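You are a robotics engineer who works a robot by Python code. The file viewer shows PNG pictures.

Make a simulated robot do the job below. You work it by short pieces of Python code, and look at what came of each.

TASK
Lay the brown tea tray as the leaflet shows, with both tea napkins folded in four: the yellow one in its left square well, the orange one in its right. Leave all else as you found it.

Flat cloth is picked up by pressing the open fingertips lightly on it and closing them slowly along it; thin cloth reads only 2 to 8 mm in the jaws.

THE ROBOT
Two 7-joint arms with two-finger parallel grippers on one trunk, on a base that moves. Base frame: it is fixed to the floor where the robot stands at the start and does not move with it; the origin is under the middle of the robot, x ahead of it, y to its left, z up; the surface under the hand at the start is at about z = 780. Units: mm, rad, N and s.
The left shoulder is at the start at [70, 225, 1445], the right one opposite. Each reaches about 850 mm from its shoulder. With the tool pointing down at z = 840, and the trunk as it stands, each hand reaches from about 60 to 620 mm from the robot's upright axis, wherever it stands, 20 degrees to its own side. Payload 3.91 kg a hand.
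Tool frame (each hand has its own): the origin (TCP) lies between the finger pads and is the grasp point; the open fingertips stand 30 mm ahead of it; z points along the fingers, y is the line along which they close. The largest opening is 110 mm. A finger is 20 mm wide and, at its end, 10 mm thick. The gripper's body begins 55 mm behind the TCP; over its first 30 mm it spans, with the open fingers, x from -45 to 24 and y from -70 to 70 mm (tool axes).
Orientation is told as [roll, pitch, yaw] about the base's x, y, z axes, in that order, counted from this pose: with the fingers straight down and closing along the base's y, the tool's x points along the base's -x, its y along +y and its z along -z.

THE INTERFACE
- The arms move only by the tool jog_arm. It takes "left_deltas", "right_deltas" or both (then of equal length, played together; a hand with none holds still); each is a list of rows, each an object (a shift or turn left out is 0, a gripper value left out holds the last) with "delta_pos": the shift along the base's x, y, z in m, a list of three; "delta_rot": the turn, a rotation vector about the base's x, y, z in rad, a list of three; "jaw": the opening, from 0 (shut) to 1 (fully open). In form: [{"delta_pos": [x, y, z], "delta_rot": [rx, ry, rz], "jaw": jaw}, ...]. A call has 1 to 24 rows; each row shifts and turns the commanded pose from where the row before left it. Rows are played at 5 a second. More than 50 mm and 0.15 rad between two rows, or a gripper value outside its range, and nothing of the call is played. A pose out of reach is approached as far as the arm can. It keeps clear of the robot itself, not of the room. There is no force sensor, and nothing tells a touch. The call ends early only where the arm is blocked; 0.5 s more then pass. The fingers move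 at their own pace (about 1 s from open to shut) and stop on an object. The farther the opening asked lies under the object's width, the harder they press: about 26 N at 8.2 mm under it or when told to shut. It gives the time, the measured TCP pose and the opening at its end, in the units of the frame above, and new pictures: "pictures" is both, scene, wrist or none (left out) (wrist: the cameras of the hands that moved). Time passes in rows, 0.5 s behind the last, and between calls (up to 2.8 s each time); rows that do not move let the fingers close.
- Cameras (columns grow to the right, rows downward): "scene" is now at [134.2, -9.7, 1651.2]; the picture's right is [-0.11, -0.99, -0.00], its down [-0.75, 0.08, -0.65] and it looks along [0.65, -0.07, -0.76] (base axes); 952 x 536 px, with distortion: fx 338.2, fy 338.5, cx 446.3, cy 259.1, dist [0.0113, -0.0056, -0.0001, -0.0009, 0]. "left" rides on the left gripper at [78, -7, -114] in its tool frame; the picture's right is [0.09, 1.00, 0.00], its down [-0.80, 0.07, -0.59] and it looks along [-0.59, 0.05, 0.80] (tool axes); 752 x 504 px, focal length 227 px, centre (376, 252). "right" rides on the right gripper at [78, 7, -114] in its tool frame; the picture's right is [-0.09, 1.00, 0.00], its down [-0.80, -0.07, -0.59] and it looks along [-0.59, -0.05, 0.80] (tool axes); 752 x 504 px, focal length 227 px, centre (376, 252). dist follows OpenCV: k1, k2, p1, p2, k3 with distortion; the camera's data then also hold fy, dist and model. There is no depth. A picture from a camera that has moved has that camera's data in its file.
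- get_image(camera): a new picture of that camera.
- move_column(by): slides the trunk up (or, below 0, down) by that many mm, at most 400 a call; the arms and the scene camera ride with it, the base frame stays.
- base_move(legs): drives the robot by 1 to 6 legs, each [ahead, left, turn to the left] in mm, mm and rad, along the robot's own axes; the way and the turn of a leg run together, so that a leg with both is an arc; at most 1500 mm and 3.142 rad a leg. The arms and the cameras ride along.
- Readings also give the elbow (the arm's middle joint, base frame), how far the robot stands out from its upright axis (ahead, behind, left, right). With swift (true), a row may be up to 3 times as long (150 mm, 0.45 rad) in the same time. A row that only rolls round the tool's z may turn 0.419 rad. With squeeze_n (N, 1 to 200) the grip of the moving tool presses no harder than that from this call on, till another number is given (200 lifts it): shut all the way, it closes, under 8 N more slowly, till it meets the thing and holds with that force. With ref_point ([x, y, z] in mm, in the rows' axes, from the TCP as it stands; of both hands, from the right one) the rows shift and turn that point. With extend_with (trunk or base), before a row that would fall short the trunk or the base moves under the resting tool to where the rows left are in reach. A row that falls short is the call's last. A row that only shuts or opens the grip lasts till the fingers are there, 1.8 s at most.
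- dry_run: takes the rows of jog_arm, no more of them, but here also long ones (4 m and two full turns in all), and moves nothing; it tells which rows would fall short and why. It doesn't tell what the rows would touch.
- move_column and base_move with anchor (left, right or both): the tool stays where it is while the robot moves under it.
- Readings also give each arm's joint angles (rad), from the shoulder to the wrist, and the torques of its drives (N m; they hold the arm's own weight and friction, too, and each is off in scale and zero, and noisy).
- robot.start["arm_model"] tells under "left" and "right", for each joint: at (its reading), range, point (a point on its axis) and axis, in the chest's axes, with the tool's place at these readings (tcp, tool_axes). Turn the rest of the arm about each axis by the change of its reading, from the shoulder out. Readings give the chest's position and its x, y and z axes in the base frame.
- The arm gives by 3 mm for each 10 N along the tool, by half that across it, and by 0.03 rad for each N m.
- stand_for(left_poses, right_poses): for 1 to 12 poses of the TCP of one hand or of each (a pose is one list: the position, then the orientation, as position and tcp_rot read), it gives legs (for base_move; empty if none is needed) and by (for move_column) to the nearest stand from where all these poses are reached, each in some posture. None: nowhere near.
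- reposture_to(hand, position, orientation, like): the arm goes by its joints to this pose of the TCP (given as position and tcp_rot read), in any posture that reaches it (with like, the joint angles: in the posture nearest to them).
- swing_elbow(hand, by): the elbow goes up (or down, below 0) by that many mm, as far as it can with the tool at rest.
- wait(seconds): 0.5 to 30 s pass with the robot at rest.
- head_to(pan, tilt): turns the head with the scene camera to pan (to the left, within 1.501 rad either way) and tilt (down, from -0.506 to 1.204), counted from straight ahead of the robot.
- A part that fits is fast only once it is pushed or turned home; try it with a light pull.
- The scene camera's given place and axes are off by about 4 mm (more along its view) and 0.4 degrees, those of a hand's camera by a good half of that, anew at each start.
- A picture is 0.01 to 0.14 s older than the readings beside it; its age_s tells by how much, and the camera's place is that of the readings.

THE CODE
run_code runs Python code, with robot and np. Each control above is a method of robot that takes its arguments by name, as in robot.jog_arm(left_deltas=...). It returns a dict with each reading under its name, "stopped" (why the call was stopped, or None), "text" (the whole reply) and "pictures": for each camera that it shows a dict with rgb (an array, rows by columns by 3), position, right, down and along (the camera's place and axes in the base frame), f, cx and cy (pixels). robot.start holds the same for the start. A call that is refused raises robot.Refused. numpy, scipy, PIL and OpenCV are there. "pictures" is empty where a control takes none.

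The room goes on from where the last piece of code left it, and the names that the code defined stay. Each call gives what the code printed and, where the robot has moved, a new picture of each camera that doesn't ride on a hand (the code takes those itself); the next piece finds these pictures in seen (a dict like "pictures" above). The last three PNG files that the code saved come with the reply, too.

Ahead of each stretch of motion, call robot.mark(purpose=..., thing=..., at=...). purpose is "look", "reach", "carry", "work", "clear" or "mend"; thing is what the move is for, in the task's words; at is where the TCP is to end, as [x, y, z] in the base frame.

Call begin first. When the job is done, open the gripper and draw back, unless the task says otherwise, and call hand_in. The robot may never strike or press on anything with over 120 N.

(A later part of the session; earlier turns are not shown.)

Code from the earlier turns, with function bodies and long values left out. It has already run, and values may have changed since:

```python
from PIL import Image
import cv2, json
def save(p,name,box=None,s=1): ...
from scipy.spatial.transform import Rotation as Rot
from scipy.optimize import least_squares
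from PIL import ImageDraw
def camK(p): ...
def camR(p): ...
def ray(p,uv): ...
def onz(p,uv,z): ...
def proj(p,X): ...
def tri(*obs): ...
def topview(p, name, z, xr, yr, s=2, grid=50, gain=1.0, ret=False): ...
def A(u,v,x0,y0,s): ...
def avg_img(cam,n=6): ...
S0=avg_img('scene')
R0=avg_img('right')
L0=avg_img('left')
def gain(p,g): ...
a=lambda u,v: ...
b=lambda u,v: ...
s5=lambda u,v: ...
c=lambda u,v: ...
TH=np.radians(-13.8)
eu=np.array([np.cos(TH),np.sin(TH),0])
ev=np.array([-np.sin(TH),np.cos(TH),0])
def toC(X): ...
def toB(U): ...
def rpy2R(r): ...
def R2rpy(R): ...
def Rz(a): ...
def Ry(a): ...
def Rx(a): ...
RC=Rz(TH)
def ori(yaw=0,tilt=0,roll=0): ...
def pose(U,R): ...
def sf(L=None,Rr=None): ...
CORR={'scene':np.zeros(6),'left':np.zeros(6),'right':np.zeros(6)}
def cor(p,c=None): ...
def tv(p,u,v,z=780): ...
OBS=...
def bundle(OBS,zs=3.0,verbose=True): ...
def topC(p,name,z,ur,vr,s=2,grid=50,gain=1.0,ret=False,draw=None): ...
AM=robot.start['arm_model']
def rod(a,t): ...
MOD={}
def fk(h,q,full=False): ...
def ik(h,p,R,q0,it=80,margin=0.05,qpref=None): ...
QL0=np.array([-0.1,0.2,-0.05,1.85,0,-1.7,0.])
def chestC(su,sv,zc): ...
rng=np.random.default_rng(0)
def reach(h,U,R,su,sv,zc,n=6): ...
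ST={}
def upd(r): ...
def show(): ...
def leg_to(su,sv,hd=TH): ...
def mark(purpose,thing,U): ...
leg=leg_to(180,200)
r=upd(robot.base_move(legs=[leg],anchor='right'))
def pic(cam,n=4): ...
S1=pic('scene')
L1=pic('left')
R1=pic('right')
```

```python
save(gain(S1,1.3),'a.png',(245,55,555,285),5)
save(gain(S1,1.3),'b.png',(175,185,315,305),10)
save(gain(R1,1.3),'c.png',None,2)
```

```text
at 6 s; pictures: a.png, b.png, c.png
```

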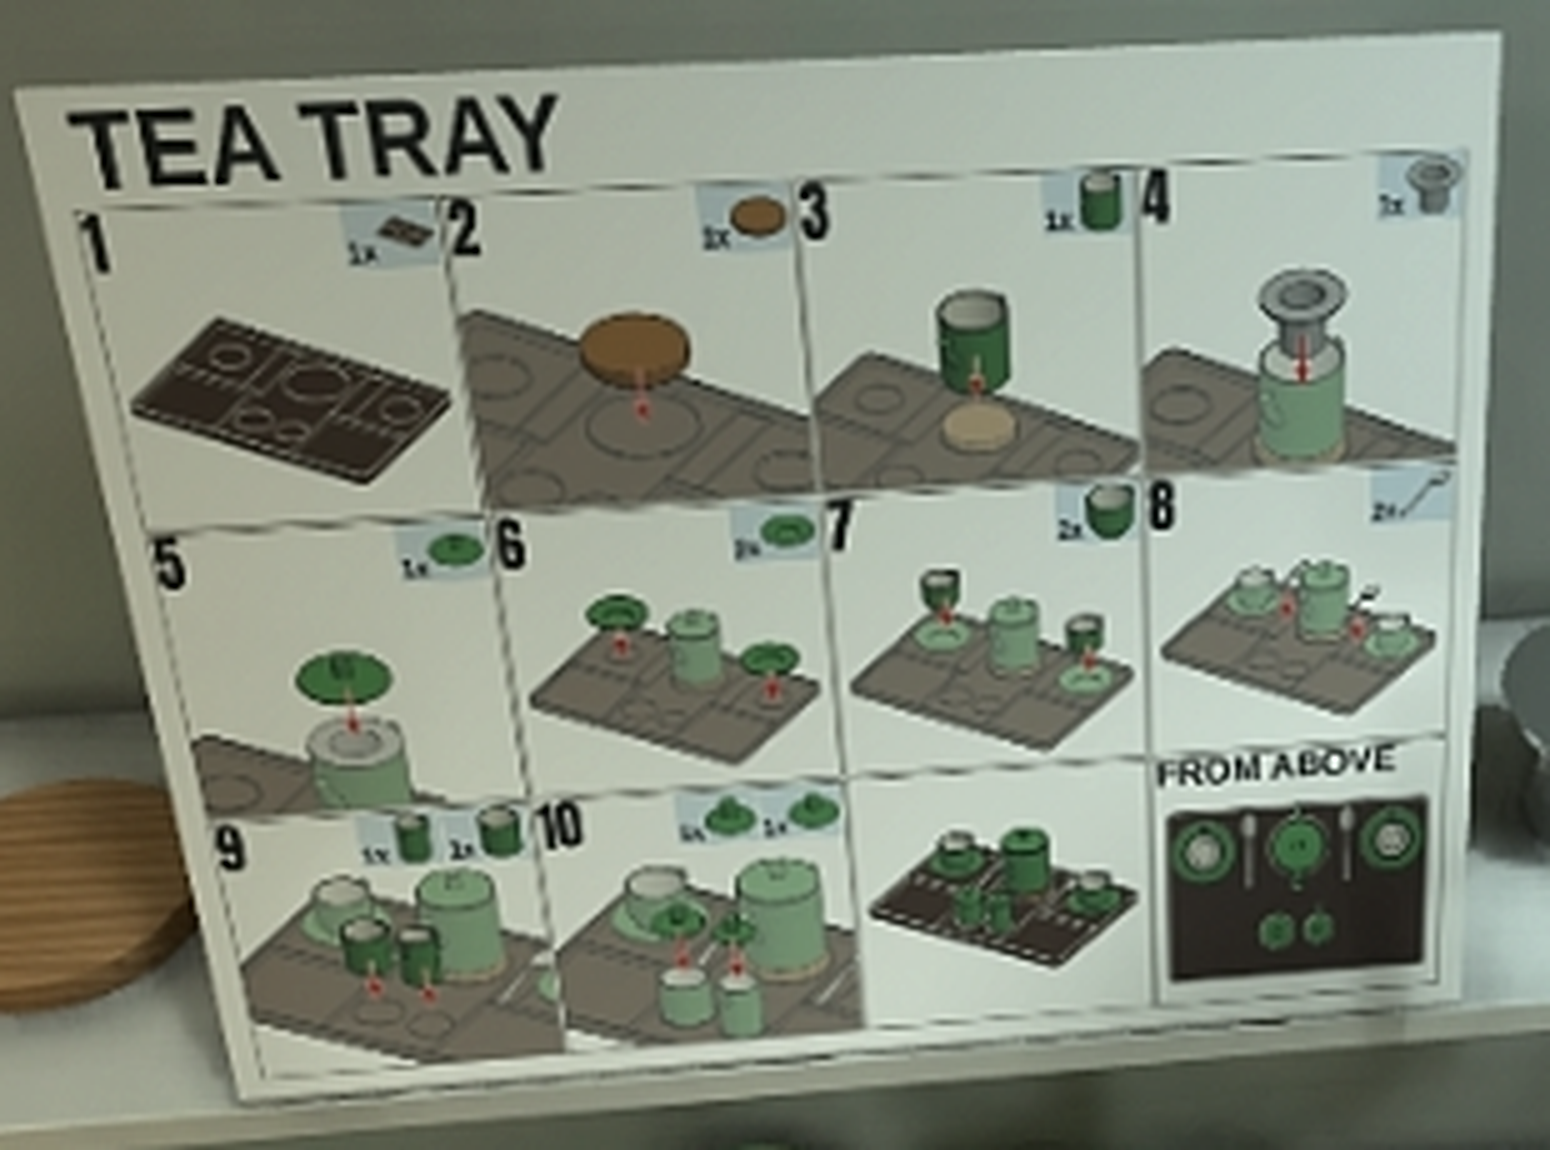

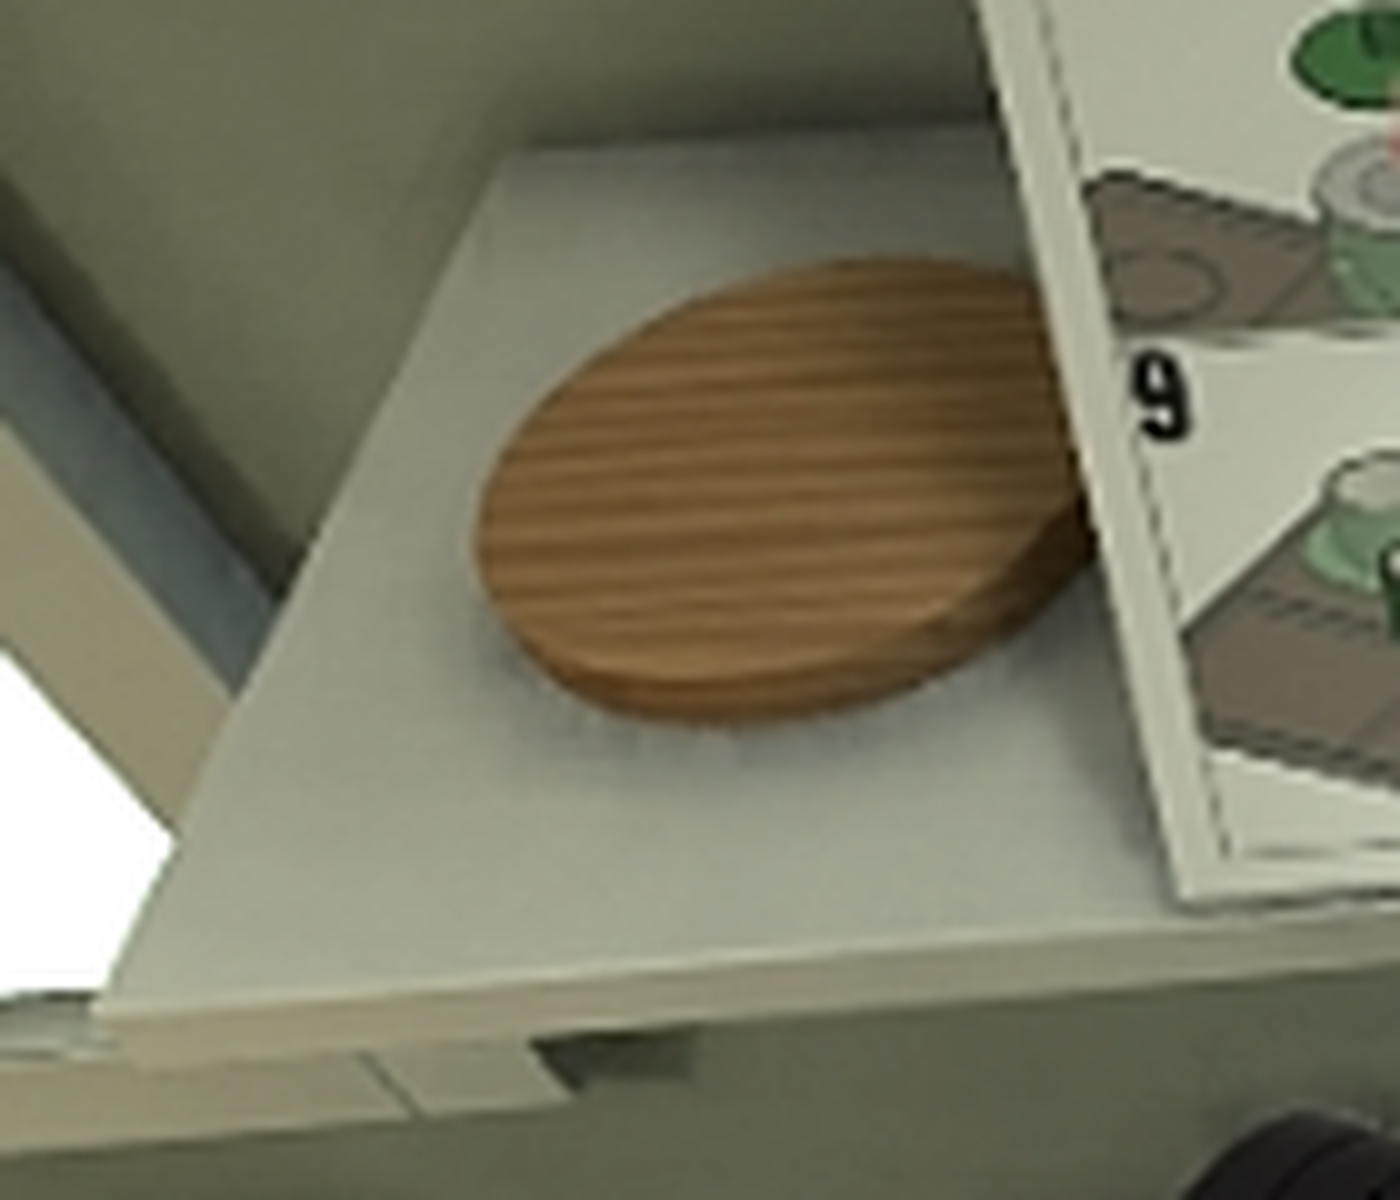

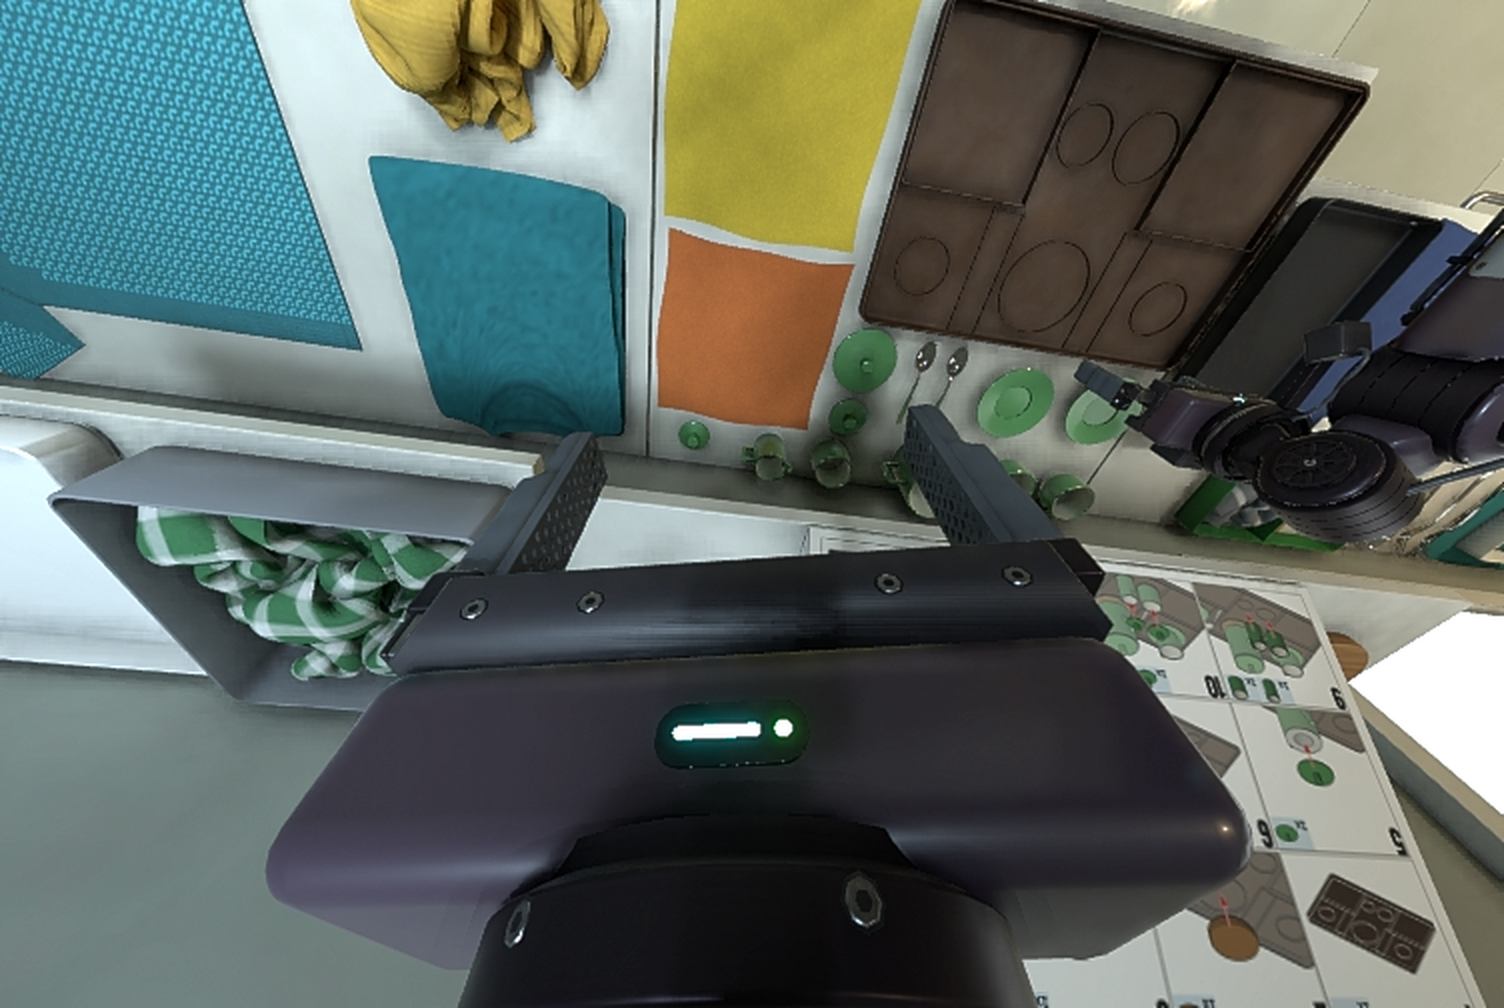

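```python
def patch(p,X,e1,e2,half,res):
    n=int(half/res); g=np.arange(-n,n+1)*res
    Pn=X+g[None,:,None]*e1+g[:,None,None]*e2
    uv=proj(p,Pn).astype(np.float32)
    H,W=p['rgb'].shape[:2]
    ok=(uv[...,0]>0).all()&(uv[...,0]<W-1).all()&(uv[...,1]>0).all()&(uv[...,1]<H-1).all()
    im=cv2.remap(p['rgb'],uv[...,0],uv[...,1],cv2.INTER_CUBIC).astype(np.float32)
    im=np.log(im+15)
    im=cv2.GaussianBlur(im,(0,0),1.2/res)-cv2.GaussianBlur(im,(0,0),8/res)
    return im,ok
def match(U,pics,e1=None,e2=None,half=18,srch=10,res=.5,thr=.7):
    e1=eu if e1 is None else e1; e2=ev if e2 is None else e2
    X=toB(U); ref=cor(pics[0]); T,ok=patch(ref,X,e1,e2,half,res)
    o=[(pics[0],proj(ref,X))]; sc=[]
    for p in pics[1:]:
        q=cor(p); I,ok=patch(q,X,e1,e2,half+srch,res)
        if not ok: sc.append(None); continue
        M=cv2.matchTemplate(I,T,cv2.TM_CCOEFF_NORMED); _,mx,_,l=cv2.minMaxLoc(M)
        d=(np.array(l)-(M.shape[0]-1)/2)*res
        sc.append((round(mx,2),tuple(d)))
        if mx>thr and np.abs(d).max()<srch-res: o.append((p,proj(q,X+d[0]*e1+d[1]*e2)))
    return o,sc
OB2=[]
for U in [[553.6,56.6,781],[540,-193,781],[804,48,781],[797,-198,781],[290,60,781]]:
    o,sc=match(U,[S0,R0,L0,S1,L1,R1]); print(U,sc); OB2.append((781,o))
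for U,hf in [([544,146.5,784],42),([545,495,784],42),([545,320,784],62),([385.5,284.8,784],34),([386,360,784],38),([708,358,786],32)]:
    o,sc=match(U,[R0,S0,L0,S1,L1,R1],half=hf,thr=.5); print(U,sc); OB2.append((None,o))
el=toB([111,0,195]);el/=np.linalg.norm(el)
def LF(v,s): return np.array([676,v,1203])+s*toC(el)
for v,s in [(340,60),(240,60),(140,50),(30,50),(340,150),(340,230),(240,230),(130,230),(30,230),(330,300),(130,150),(30,150)]:
    o,sc=match(LF(v,s),[S1,S0,R0,R1],ev,el,half=25,srch=14); print(v,s,sc); OB2.append((None,o))
OB2=[x for x in OB2 if len(x[1])>1]
```

```text
[553.6, 56.6, 781] [(0.9, (np.float64(0.5), np.float64(-2.0))), (0.58, (np.float64(0.5), np.float64(-3.0))), (0.65, (np.float64(-0.5), np.float64(0.5))), (0.48, (np.float64(-0.5), np.float64(0.0))), (0.88, (np.float64(1.0), np.float64(-0.5)))]
[540, -193, 781] [(0.96, (np.float64(0.5), np.float64(0.5))), (0.95, (np.float64(0.0), np.float64(1.0))), (0.94, (np.float64(-0.5), np.float64(0.5))), None, (0.96, (np.float64(1.0), np.float64(2.0)))]
[804, 48, 781] [(0.96, (np.float64(-0.5), np.float64(-2.0))), (0.25, (np.float64(8.0), np.float64(6.0))), (0.97, (np.float64(0.0), np.float64(0.5))), (0.77, (np.float64(-2.5), np.float64(1.5))), (0.96, (np.float64(-1.0), np.float64(0.0)))]
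[797, -198, 781] [(0.95, (np.float64(-0.5), np.float64(-0.5))), (0.96, (np.float64(1.5), np.float64(-1.0))), (0.91, (np.float64(-0.5), np.float64(0.0))), (0.94, (np.float64(-1.5), np.float64(2.5))), (0.93, (np.float64(0.0), np.float64(1.5)))]
[290, 60, 781] [None, None, None, None, None]
[544, 146.5, 784] [(0.75, (np.float64(0.0), np.float64(1.0))), (0.44, (np.float64(0.0), np.float64(0.5))), (0.57, (np.float64(-0.5), np.float64(1.0))), (0.61, (np.float64(-1.5), np.float64(3.0))), (0.81, (np.float64(0.0), np.float64(1.5)))]
[545, 495, 784] [(0.13, (np.float64(-2.0), np.float64(3.5))), (0.1, (np.float64(0.0), np.float64(1.5))), (0.23, (np.float64(-1.5), np.float64(1.5))), (0.88, (np.float64(-1.0), np.float64(1.5))), (0.94, (np.float64(-0.5), np.float64(1.5)))]
[545, 320, 784] [(0.18, (np.float64(0.0), np.float64(2.0))), (0.48, (np.float64(-1.0), np.float64(1.0))), (0.78, (np.float64(-1.0), np.float64(1.5))), (0.68, (np.float64(-1.0), np.float64(2.5))), (0.91, (np.float64(-0.5), np.float64(1.5)))]
[385.5, 284.8, 784] [(0.68, (np.float64(-0.5), np.float64(1.5))), (0.56, (np.float64(-0.5), np.float64(0.0))), None, None, (0.84, (np.float64(0.0), np.float64(1.5)))]
[386, 360, 784] [(0.15, (np.float64(-2.0), np.float64(1.0))), (0.53, (np.float64(0.0), np.float64(0.0))), None, None, (0.78, (np.float64(-0.5), np.float64(0.5)))]
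[708, 358, 786] [(0.71, (np.float64(0.5), np.float64(0.5))), (0.1, (np.float64(5.5), np.float64(-5.0))), (0.13, (np.float64(-10.0), np.float64(-8.0))), (0.66, (np.float64(-1.5), np.float64(1.0))), (0.87, (np.float64(-1.0), np.float64(1.5)))]
340 60 [(0.97, (np.float64(-1.0), np.float64(-1.5))), (0.98, (np.float64(-4.0), np.float64(-2.5))), (0.98, (np.float64(-3.5), np.float64(-3.0)))]
240 60 [(0.96, (np.float64(-0.5), np.float64(-1.0))), (0.83, (np.float64(-3.0), np.float64(-2.5))), (0.86, (np.float64(-2.0), np.float64(-3.0)))]
140 50 [(0.91, (np.float64(0.0), np.float64(-1.0))), (0.18, (np.float64(9.5), np.float64(-2.0))), (0.22, (np.float64(-9.0), np.float64(10.0)))]
30 50 [(0.86, (np.float64(0.5), np.float64(-1.0))), (0.13, (np.float64(8.0), np.float64(-9.0))), (0.15, (np.float64(14.0), np.float64(-12.5)))]
340 150 [(0.98, (np.float64(-1.0), np.float64(-1.5))), (0.98, (np.float64(-4.0), np.float64(-2.5))), (0.98, (np.float64(-3.5), np.float64(-3.0)))]
340 230 [(0.93, (np.float64(-1.0), np.float64(-2.0))), None, None]
240 230 [(0.98, (np.float64(-0.5), np.float64(-1.5))), None, None]
130 230 [(0.97, (np.float64(-0.5), np.float64(-1.5))), None, None]
30 230 [(0.96, (np.float64(0.0), np.float64(-1.0))), None, None]
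330 300 [None, None, None]
130 150 [(0.95, (np.float64(-0.5), np.float64(-1.0))), (0.04, (np.float64(8.0), np.float64(7.0))), (0.11, (np.float64(-7.0), np.float64(-14.0)))]
30 150 [(0.95, (np.float64(0.0), np.float64(-1.0))), (0.27, (np.float64(-14.0), np.float64(7.0))), (0.2, (np.float64(11.0), np.float64(-12.0)))]
at 6 s; pictures: none, as the robot has not moved
```

```python
def cor(p,c=None,e=None):
    raw=p.get('raw',p)
    if c is None: c=CORR[p['cam']]
    if e is None: e=raw.get('own',np.zeros(6))
    c=c+e
    R=camR(raw); q=dict(p); q['raw']=raw
    q['position']=np.array(raw['position'])+R.T@c[:3]
    q['right'],q['down'],q['along']=Rot.from_rotvec(-np.array(c[3:])/1000).as_matrix()@R
    return q
def bundle(OBS,zs=2.0,verbose=True,px=.4):
    pics=list({id(p):p for z,o in OBS for p,uv in o}.values()); ix={id(p):i for i,p in enumerate(pics)}
    X0=np.array([tri(*[(cor(p),uv) for p,uv in o])[0] for z,o in OBS])
    sig={'scene':[3,3,5,5,5,5],'left':[1.6,1.6,2.5,3,3,3],'right':[1.6,1.6,2.5,3,3,3]}
    names=['scene','left','right']; n=len(pics)
    by=[[(j,uv) for j,(z,o) in enumerate(OBS) for p2,uv in o if p2 is p] for p in pics]
    J=[np.array([j for j,uv in b_]) for b_ in by]; UV=[np.array([uv for j,uv in b_]) for b_ in by]
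    zi=[j for j,(z,o) in enumerate(OBS) if z is not None]; zv=np.array([OBS[j][0] for j in zi])
    def f(x):
        C={nm:x[6*i:6*i+6] for i,nm in enumerate(names)}; E=x[18:18+6*n].reshape(n,6); X=x[18+6*n:].reshape(-1,3)
        r=[C[nm]/sig[nm] for nm in names]+[(E/[.8,.8,.8,1.5,1.5,1.5]).ravel()]
        dz=X[zi,2]-zv; r+=[[dz.mean()/zs],(dz-dz.mean())/1.0]
        for i,p in enumerate(pics): r.append(((proj(cor(p,C[p['cam']],E[i]),X[J[i]])-UV[i])/px).ravel())
        return np.concatenate(r)
    s=least_squares(f,np.r_[np.concatenate([CORR[nm] for nm in names]),np.zeros(6*n),X0.ravel()],loss='soft_l1',max_nfev=40)
    for i,nm in enumerate(names): CORR[nm]=s.x[6*i:6*i+6]
    for i,p in enumerate(pics): p['own']=s.x[18+6*i:24+6*i]
    if verbose: print({nm:CORR[nm].round(1) for nm in names},'rms',np.sqrt(np.mean(s.fun**2)),[p['own'].round(1) for p in pics])
    return s.x[18+6*n:].reshape(-1,3)
OB2[3]=(781,[x for x in OB2[3][1]])
X=bundle(OB2+[OBS[3]]); print(toC(X).round(1))
z10=lambda u,v:A(u,v,175,185,10)
print('shelf FL',toC(tri((cor(S0),a(34,272)),(cor(S1),z10(92,1018)))[0]),'BL',toC(tri((cor(S0),a(190,96)),(cor(S1),z10(505,153)))[0]),'leaf BL',toC(tri((cor(S0),a(294,287)),(cor(S1),z10(1180,900)))[0]))
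save(gain(S0,1.3),'a.png',(245,120,325,185),16)
save(gain(S1,1.3),'b.png',(520,160,640,270),11)
```

```text
{'scene': array([ 1. ,  3.9, -3.3, -4.9,  5.4, -1.3]), 'left': array([-0.8,  3.7, -1.5,  0. ,  1.4, -0.4]), 'right': array([ 1.2, -0.1,  0.4,  0.5,  1.4,  0.2])} rms 0.3584910915017954 [array([ 0. , -0. , -0.3, -0.2,  0.2, -0. ]), array([ 0.4, -0. ,  0.5,  0.2,  0.9, -0. ]), array([-0.1,  0. , -0.4, -0.1, -0.5,  0.1]), array([0.1, 0. , 0. , 0.4, 0.6, 0.6]), array([ 0.1,  0.2,  0.2, -0.1,  0.2, -0.1]), array([-0.3,  0.4, -0.1, -0.4, -0.2, -0.7])]
[[ 554.8   57.   779.1]
 [ 541.  -191.5  779.2]
 [ 804.7   48.6  779.4]
 [ 798.3 -197.1  779.4]
 [ 544.2  148.6  782.9]
 [ 545.   496.6  784.6]
 [ 545.2  322.4  783. ]
 [ 385.4  286.1  784.5]
 [ 386.   360.5  785.5]
 [ 707.5  359.2  787.1]
 [ 706.6  340.8 1251.7]
 [ 706.1  240.4 1252.3]
 [ 700.4  140.3 1244.2]
 [ 699.7   30.5 1244.6]
 [ 751.3  340.7 1330.5]
 [ 793.6  341.7 1398.8]
 [ 790.9  240.4 1400.1]
 [ 791.1  129.9 1399.9]
 [ 789.4   29.9 1400.7]
 [ 750.8  130.  1330.6]
 [ 749.9   30.  1331. ]
 [ 290.8   61.2  778.8]]
shelf FL [ 683.48066877  572.86929173 1193.6       ] BL [ 903.24373063  572.78778189 1193.5       ] leaf BL [ 679.11554609  396.53813821 1203.8       ]
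at 6 s; pictures: a.png, b.png
```

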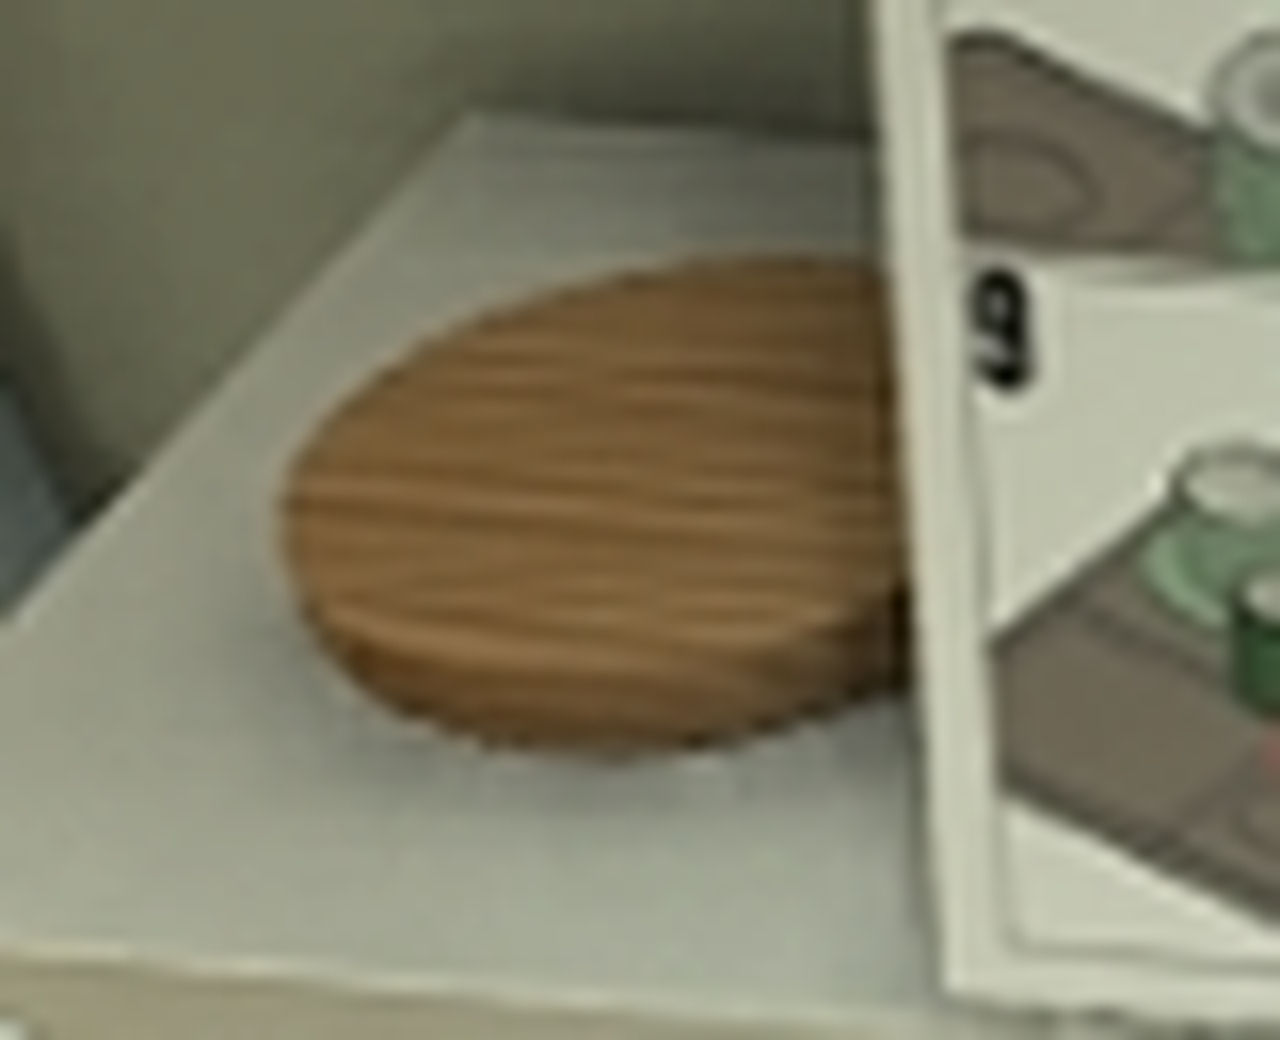

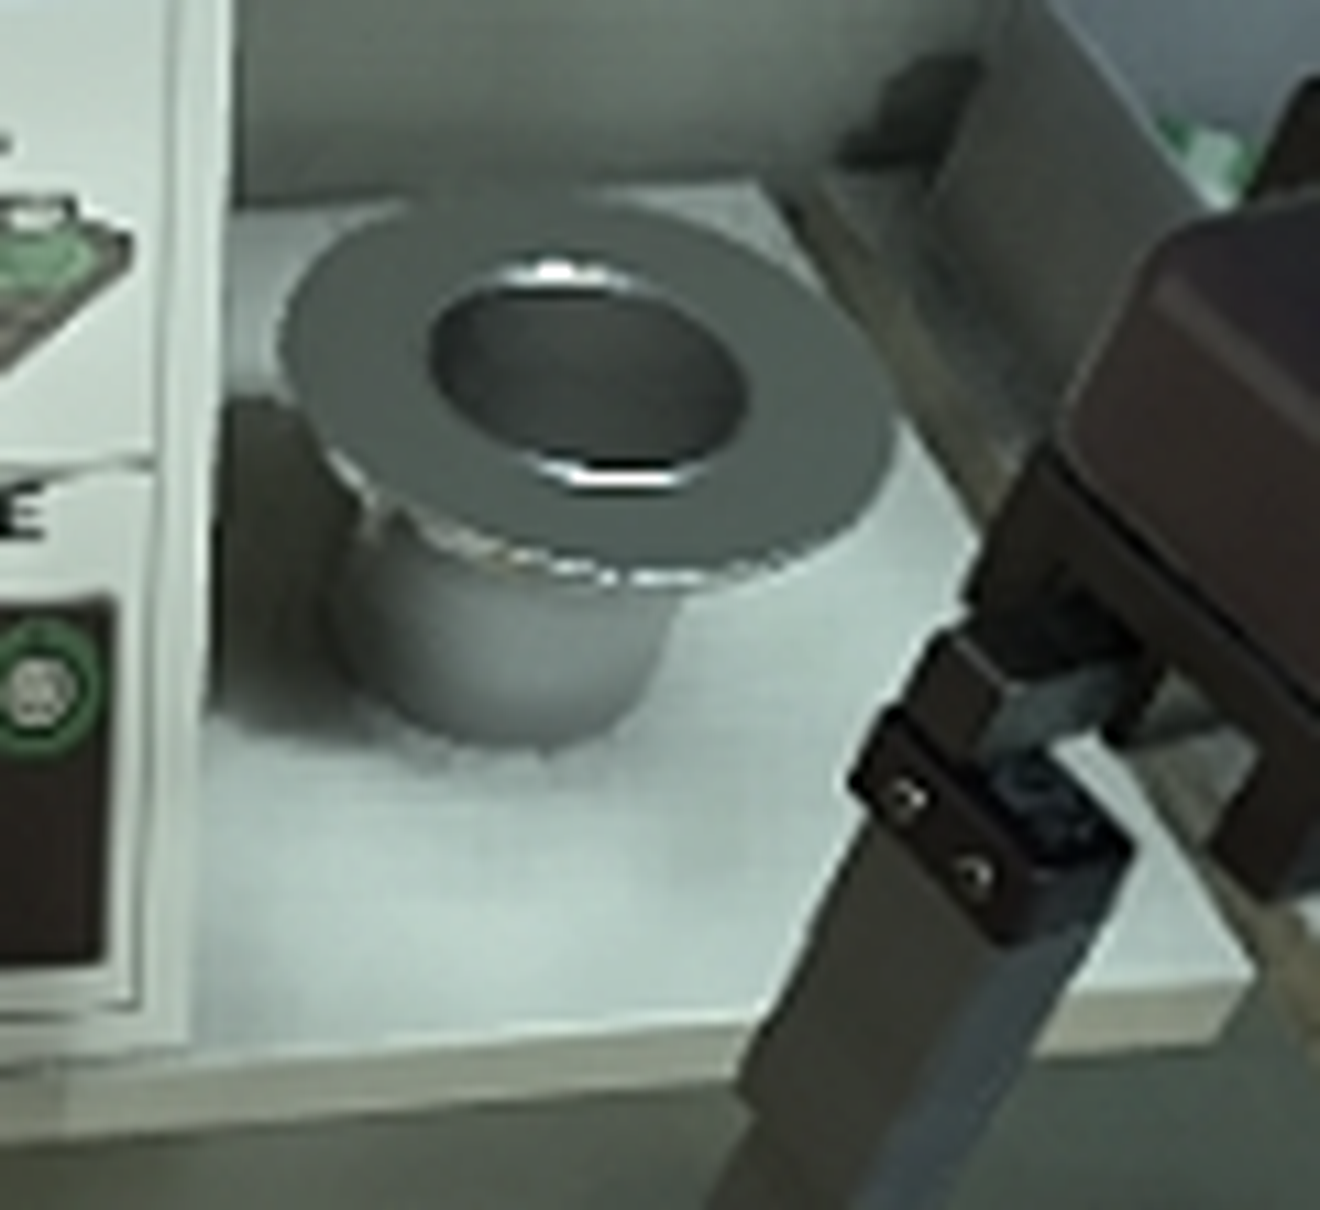

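```python
def onC(p,uv,z): return toC(onz(cor(p),uv,z))
def fitcirc(obs,z0,r0=None,fixz=False,fixr=None):
    "obs: [(pic, uv list)] on one level circle -> u,v,z,r"
    P0=np.concatenate([onC(p,np.array(uv),z0) for p,uv in obs]); c=P0.mean(0)
    def f(x):
        z=z0 if fixz else x[2]; r=fixr or x[3]
        return np.concatenate([np.linalg.norm(onC(p,np.array(uv),z)[:,:2]-x[:2],axis=1)-r for p,uv in obs]+[[(x[2]-z0)*1e-2,(x[3]-r)*1e-2]])
    s=least_squares(f,[c[0],c[1],z0,r0 or np.linalg.norm(P0[:,:2]-c[:2],axis=1).mean()],loss='soft_l1')
    return s.x.round(1),round(float(np.sqrt(np.mean(s.fun**2))),2)
z16=lambda u,v:A(u,v,245,120,16)
t1=[z10(*x) for x in [(1030,283),(900,256),(750,283),(620,355),(520,445),(476,535),(505,612),(570,660),(700,680),(850,655),(980,585),(1065,505)]]
b1=[z10(*x) for x in [(570,685),(640,718),(730,728),(850,706),(960,660),(1060,590)]]
t0=[z16(*x) for x in [(880,264),(770,256),(620,278),(470,335),(345,418),(280,515),(320,595),(450,648),(620,668),(780,640),(880,590)]]
b0=[z16(*x) for x in [(380,695),(480,742),(610,760),(750,742),(880,700)]]
print('top',fitcirc([(S1,t1),(S0,t0)],1212)); print('bot',fitcirc([(S1,b1),(S0,b0)],1198))
for z in [1208,1212,1216]: print(z,fitcirc([(S1,t1)],z,fixz=True),fitcirc([(S0,t0)],z,fixz=True))
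for z in [1194,1198,1202]: print(z,fitcirc([(S1,b1)],z,fixz=True),fitcirc([(S0,b0)],z,fixz=True))
z11=lambda u,v:A(u,v,520,160,11)
so=[z11(*x) for x in [(278,345),(320,255),(400,207),(660,212),(790,275),(875,365),(897,440),(850,525),(760,572),(640,585),(520,565),(400,510),(320,440)]]
si=[z11(*x) for x in [(428,355),(470,290),(560,268),(670,295),(735,350),(752,400),(715,460),(620,478),(520,455),(455,410)]]
sb=[z11(*x) for x in [(335,640),(390,705),(460,738),(540,750),(610,720),(655,665)]]
for z in [1245,1255,1265]: print('str',z,fitcirc([(S1,so)],z,fixz=True),fitcirc([(S1,si)],z,fixz=True))
print(fitcirc([(S1,sb)],1200,fixz=True))
print([onC(S1,z11(*x),1200).round() for x in [(1250,972),(760,182),(190,1045)]])
print([onC(S1,z10(*x),1200).round() for x in [(92,1018),(505,153),(1180,900)]])
print('leaf top', toC(tri((cor(S0),s5(62,60)),(cor(S1),A(14,90,245,55,5)))[0]),toC(tri((cor(S0),s5(1208,114)),(cor(S1),A(1501,32,245,55,5)))[0]))
topC(S1,'c.png',1212,(650,950),(-250,650),1.6,gain=1.4)
```

```text
top (array([ 783. ,  476.5, 1213.8,   53.6]), 1.14)
bot (array([ 788.3,  481.7, 1194.2,   52.3]), 0.41)
1208 (array([ 789.1,  480.8, 1208. ,   54.3]), 0.99) (array([ 792.1,  481.5, 1208. ,   54.4]), 1.15)
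1212 (array([ 784.7,  478.2, 1212. ,   53.8]), 0.98) (array([ 786.1,  477.3, 1212. ,   53.9]), 1.14)
1216 (array([ 780.4,  475.5, 1216. ,   53.3]), 0.97) (array([ 780.1,  473.2, 1216. ,   53.5]), 1.13)
1194 (array([ 789.4,  482.2, 1194. ,   53.3]), 0.31) (array([ 786.5,  481.1, 1194. ,   50.4]), 0.21)
1198 (array([ 785.2,  479.6, 1198. ,   52.8]), 0.31) (array([ 780.7,  477.1, 1198. ,   49.9]), 0.21)
1202 (array([ 781. ,  477.1, 1202. ,   52.3]), 0.31) (array([ 775. ,  473.1, 1202. ,   49.5]), 0.2)
str 1245 (array([ 782.3, -113.5, 1245. ,   52. ]), 0.58) (array([ 784. , -115.2, 1245. ,   27.8]), 0.51)
str 1255 (array([ 770.6, -106.1, 1255. ,   50.7]), 0.57) (array([ 772.3, -107.8, 1255. ,   27.1]), 0.5)
str 1265 (array([ 758.9,  -98.8, 1265. ,   49.4]), 0.55) (array([ 760.5, -100.5, 1265. ,   26.4]), 0.49)
(array([ 767.1, -104.2, 1200. ,   28. ]), 0.59)
[array([ 675., -201., 1200.]), array([ 891., -204., 1200.]), array([ 679.,  -23., 1200.])]
[array([ 677.,  568., 1200.]), array([ 895.,  567., 1200.]), array([ 682.,  398., 1200.])]
leaf top [ 832.88732541  397.23805604 1459.8       ] [ 824.99932721  -21.73752736 1462.5       ]
at 6 s; pictures: c.png
```

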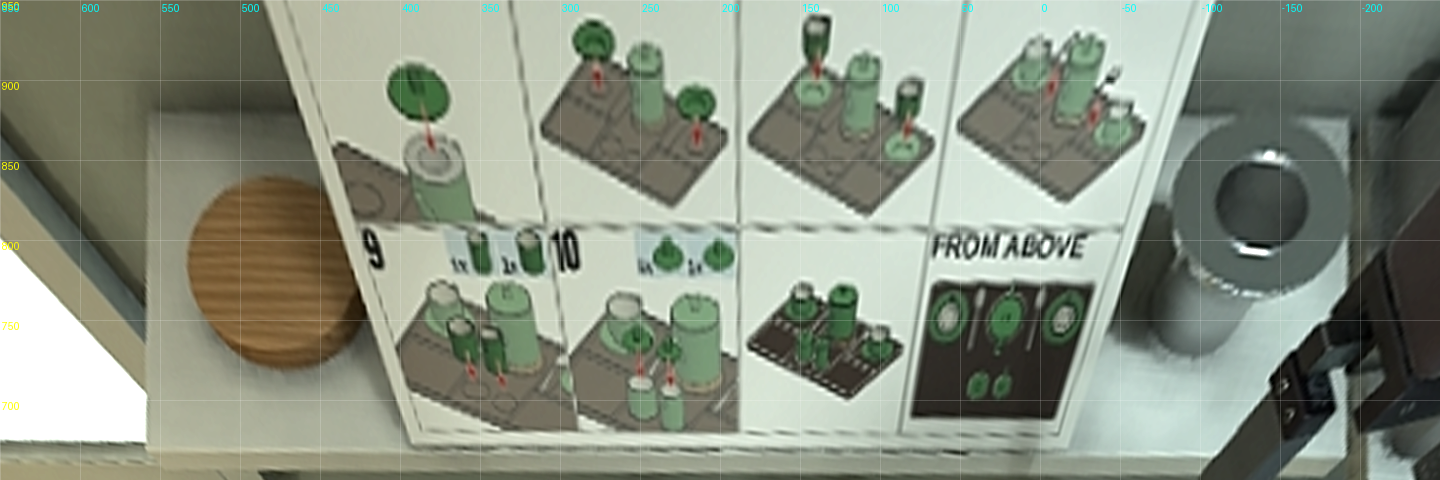

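```python
def leafview(p,name,vr,sr,s=8,g=1.4):
    p=cor(p); O=toB([674.5,0,1200.5]); e2=toB([.503,0,.864]); e1=toB([0.012,1,0])
    vs=vr[1]-(np.arange(int((vr[1]-vr[0])*s))+.5)/s; ss=sr[1]-(np.arange(int((sr[1]-sr[0])*s))+.5)/s
    uv=proj(p,O+vs[None,:,None]*e1+ss[:,None,None]*e2).astype(np.float32)
    im=cv2.remap(p['rgb'],uv[...,0],uv[...,1],cv2.INTER_LANCZOS4)
    im=np.clip(255*(im/255.*g)**.8,0,255).astype(np.uint8)
    if name: Image.fromarray(im).save(name)
    return im
leafview(S1,'a.png',(-25,200),(0,180),7)
def toolpose(st,h): return np.array(st[h+'_position']),rpy2R(st[h+'_tcp_rot'])
def drawpts(p,name,segs,box,s,g=1.5):
    im=Image.fromarray(gain(p,g)['rgb']).crop(box); im=im.resize((int(im.width*s),int(im.height*s)),Image.LANCZOS); D=ImageDraw.Draw(im); q=cor(p)
    for sg in segs:
        uv=(proj(q,np.array(sg))-box[:2]+.5)*s-.5; D.line([tuple(x) for x in uv],fill=(255,0,0),width=1)
    if name: im.save(name)
    return im
def rect(x0,x1,y0,y1,z): return np.array([[x0,y0,z],[x1,y0,z],[x1,y1,z],[x0,y1,z],[x0,y0,z]],float)
def handsegs(st,h):
    t,R=toolpose(st,h); g=st[h+'_finger_gap']/2
    L=[rect(-10,10,g,g+10,30),rect(-10,10,-g-10,-g,30),rect(-45,24,-70,70,-55),rect(-45,24,-70,70,-85),rect(-45,24,-70,70,-115)]
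    return [t+x@R.T for x in L]
S0['st']=dict(robot.start);L0['st']=S0['st'];R0['st']=S0['st']
drawpts(S0,'b.png',handsegs(S0['st'],'right'),(480,0,660,215),6,2)
drawpts(S1,'c.png',handsegs(S1['st'],'right'),(560,60,830,300),5,2)
```

```text
at 6 s; pictures: a.png, b.png, c.png
```

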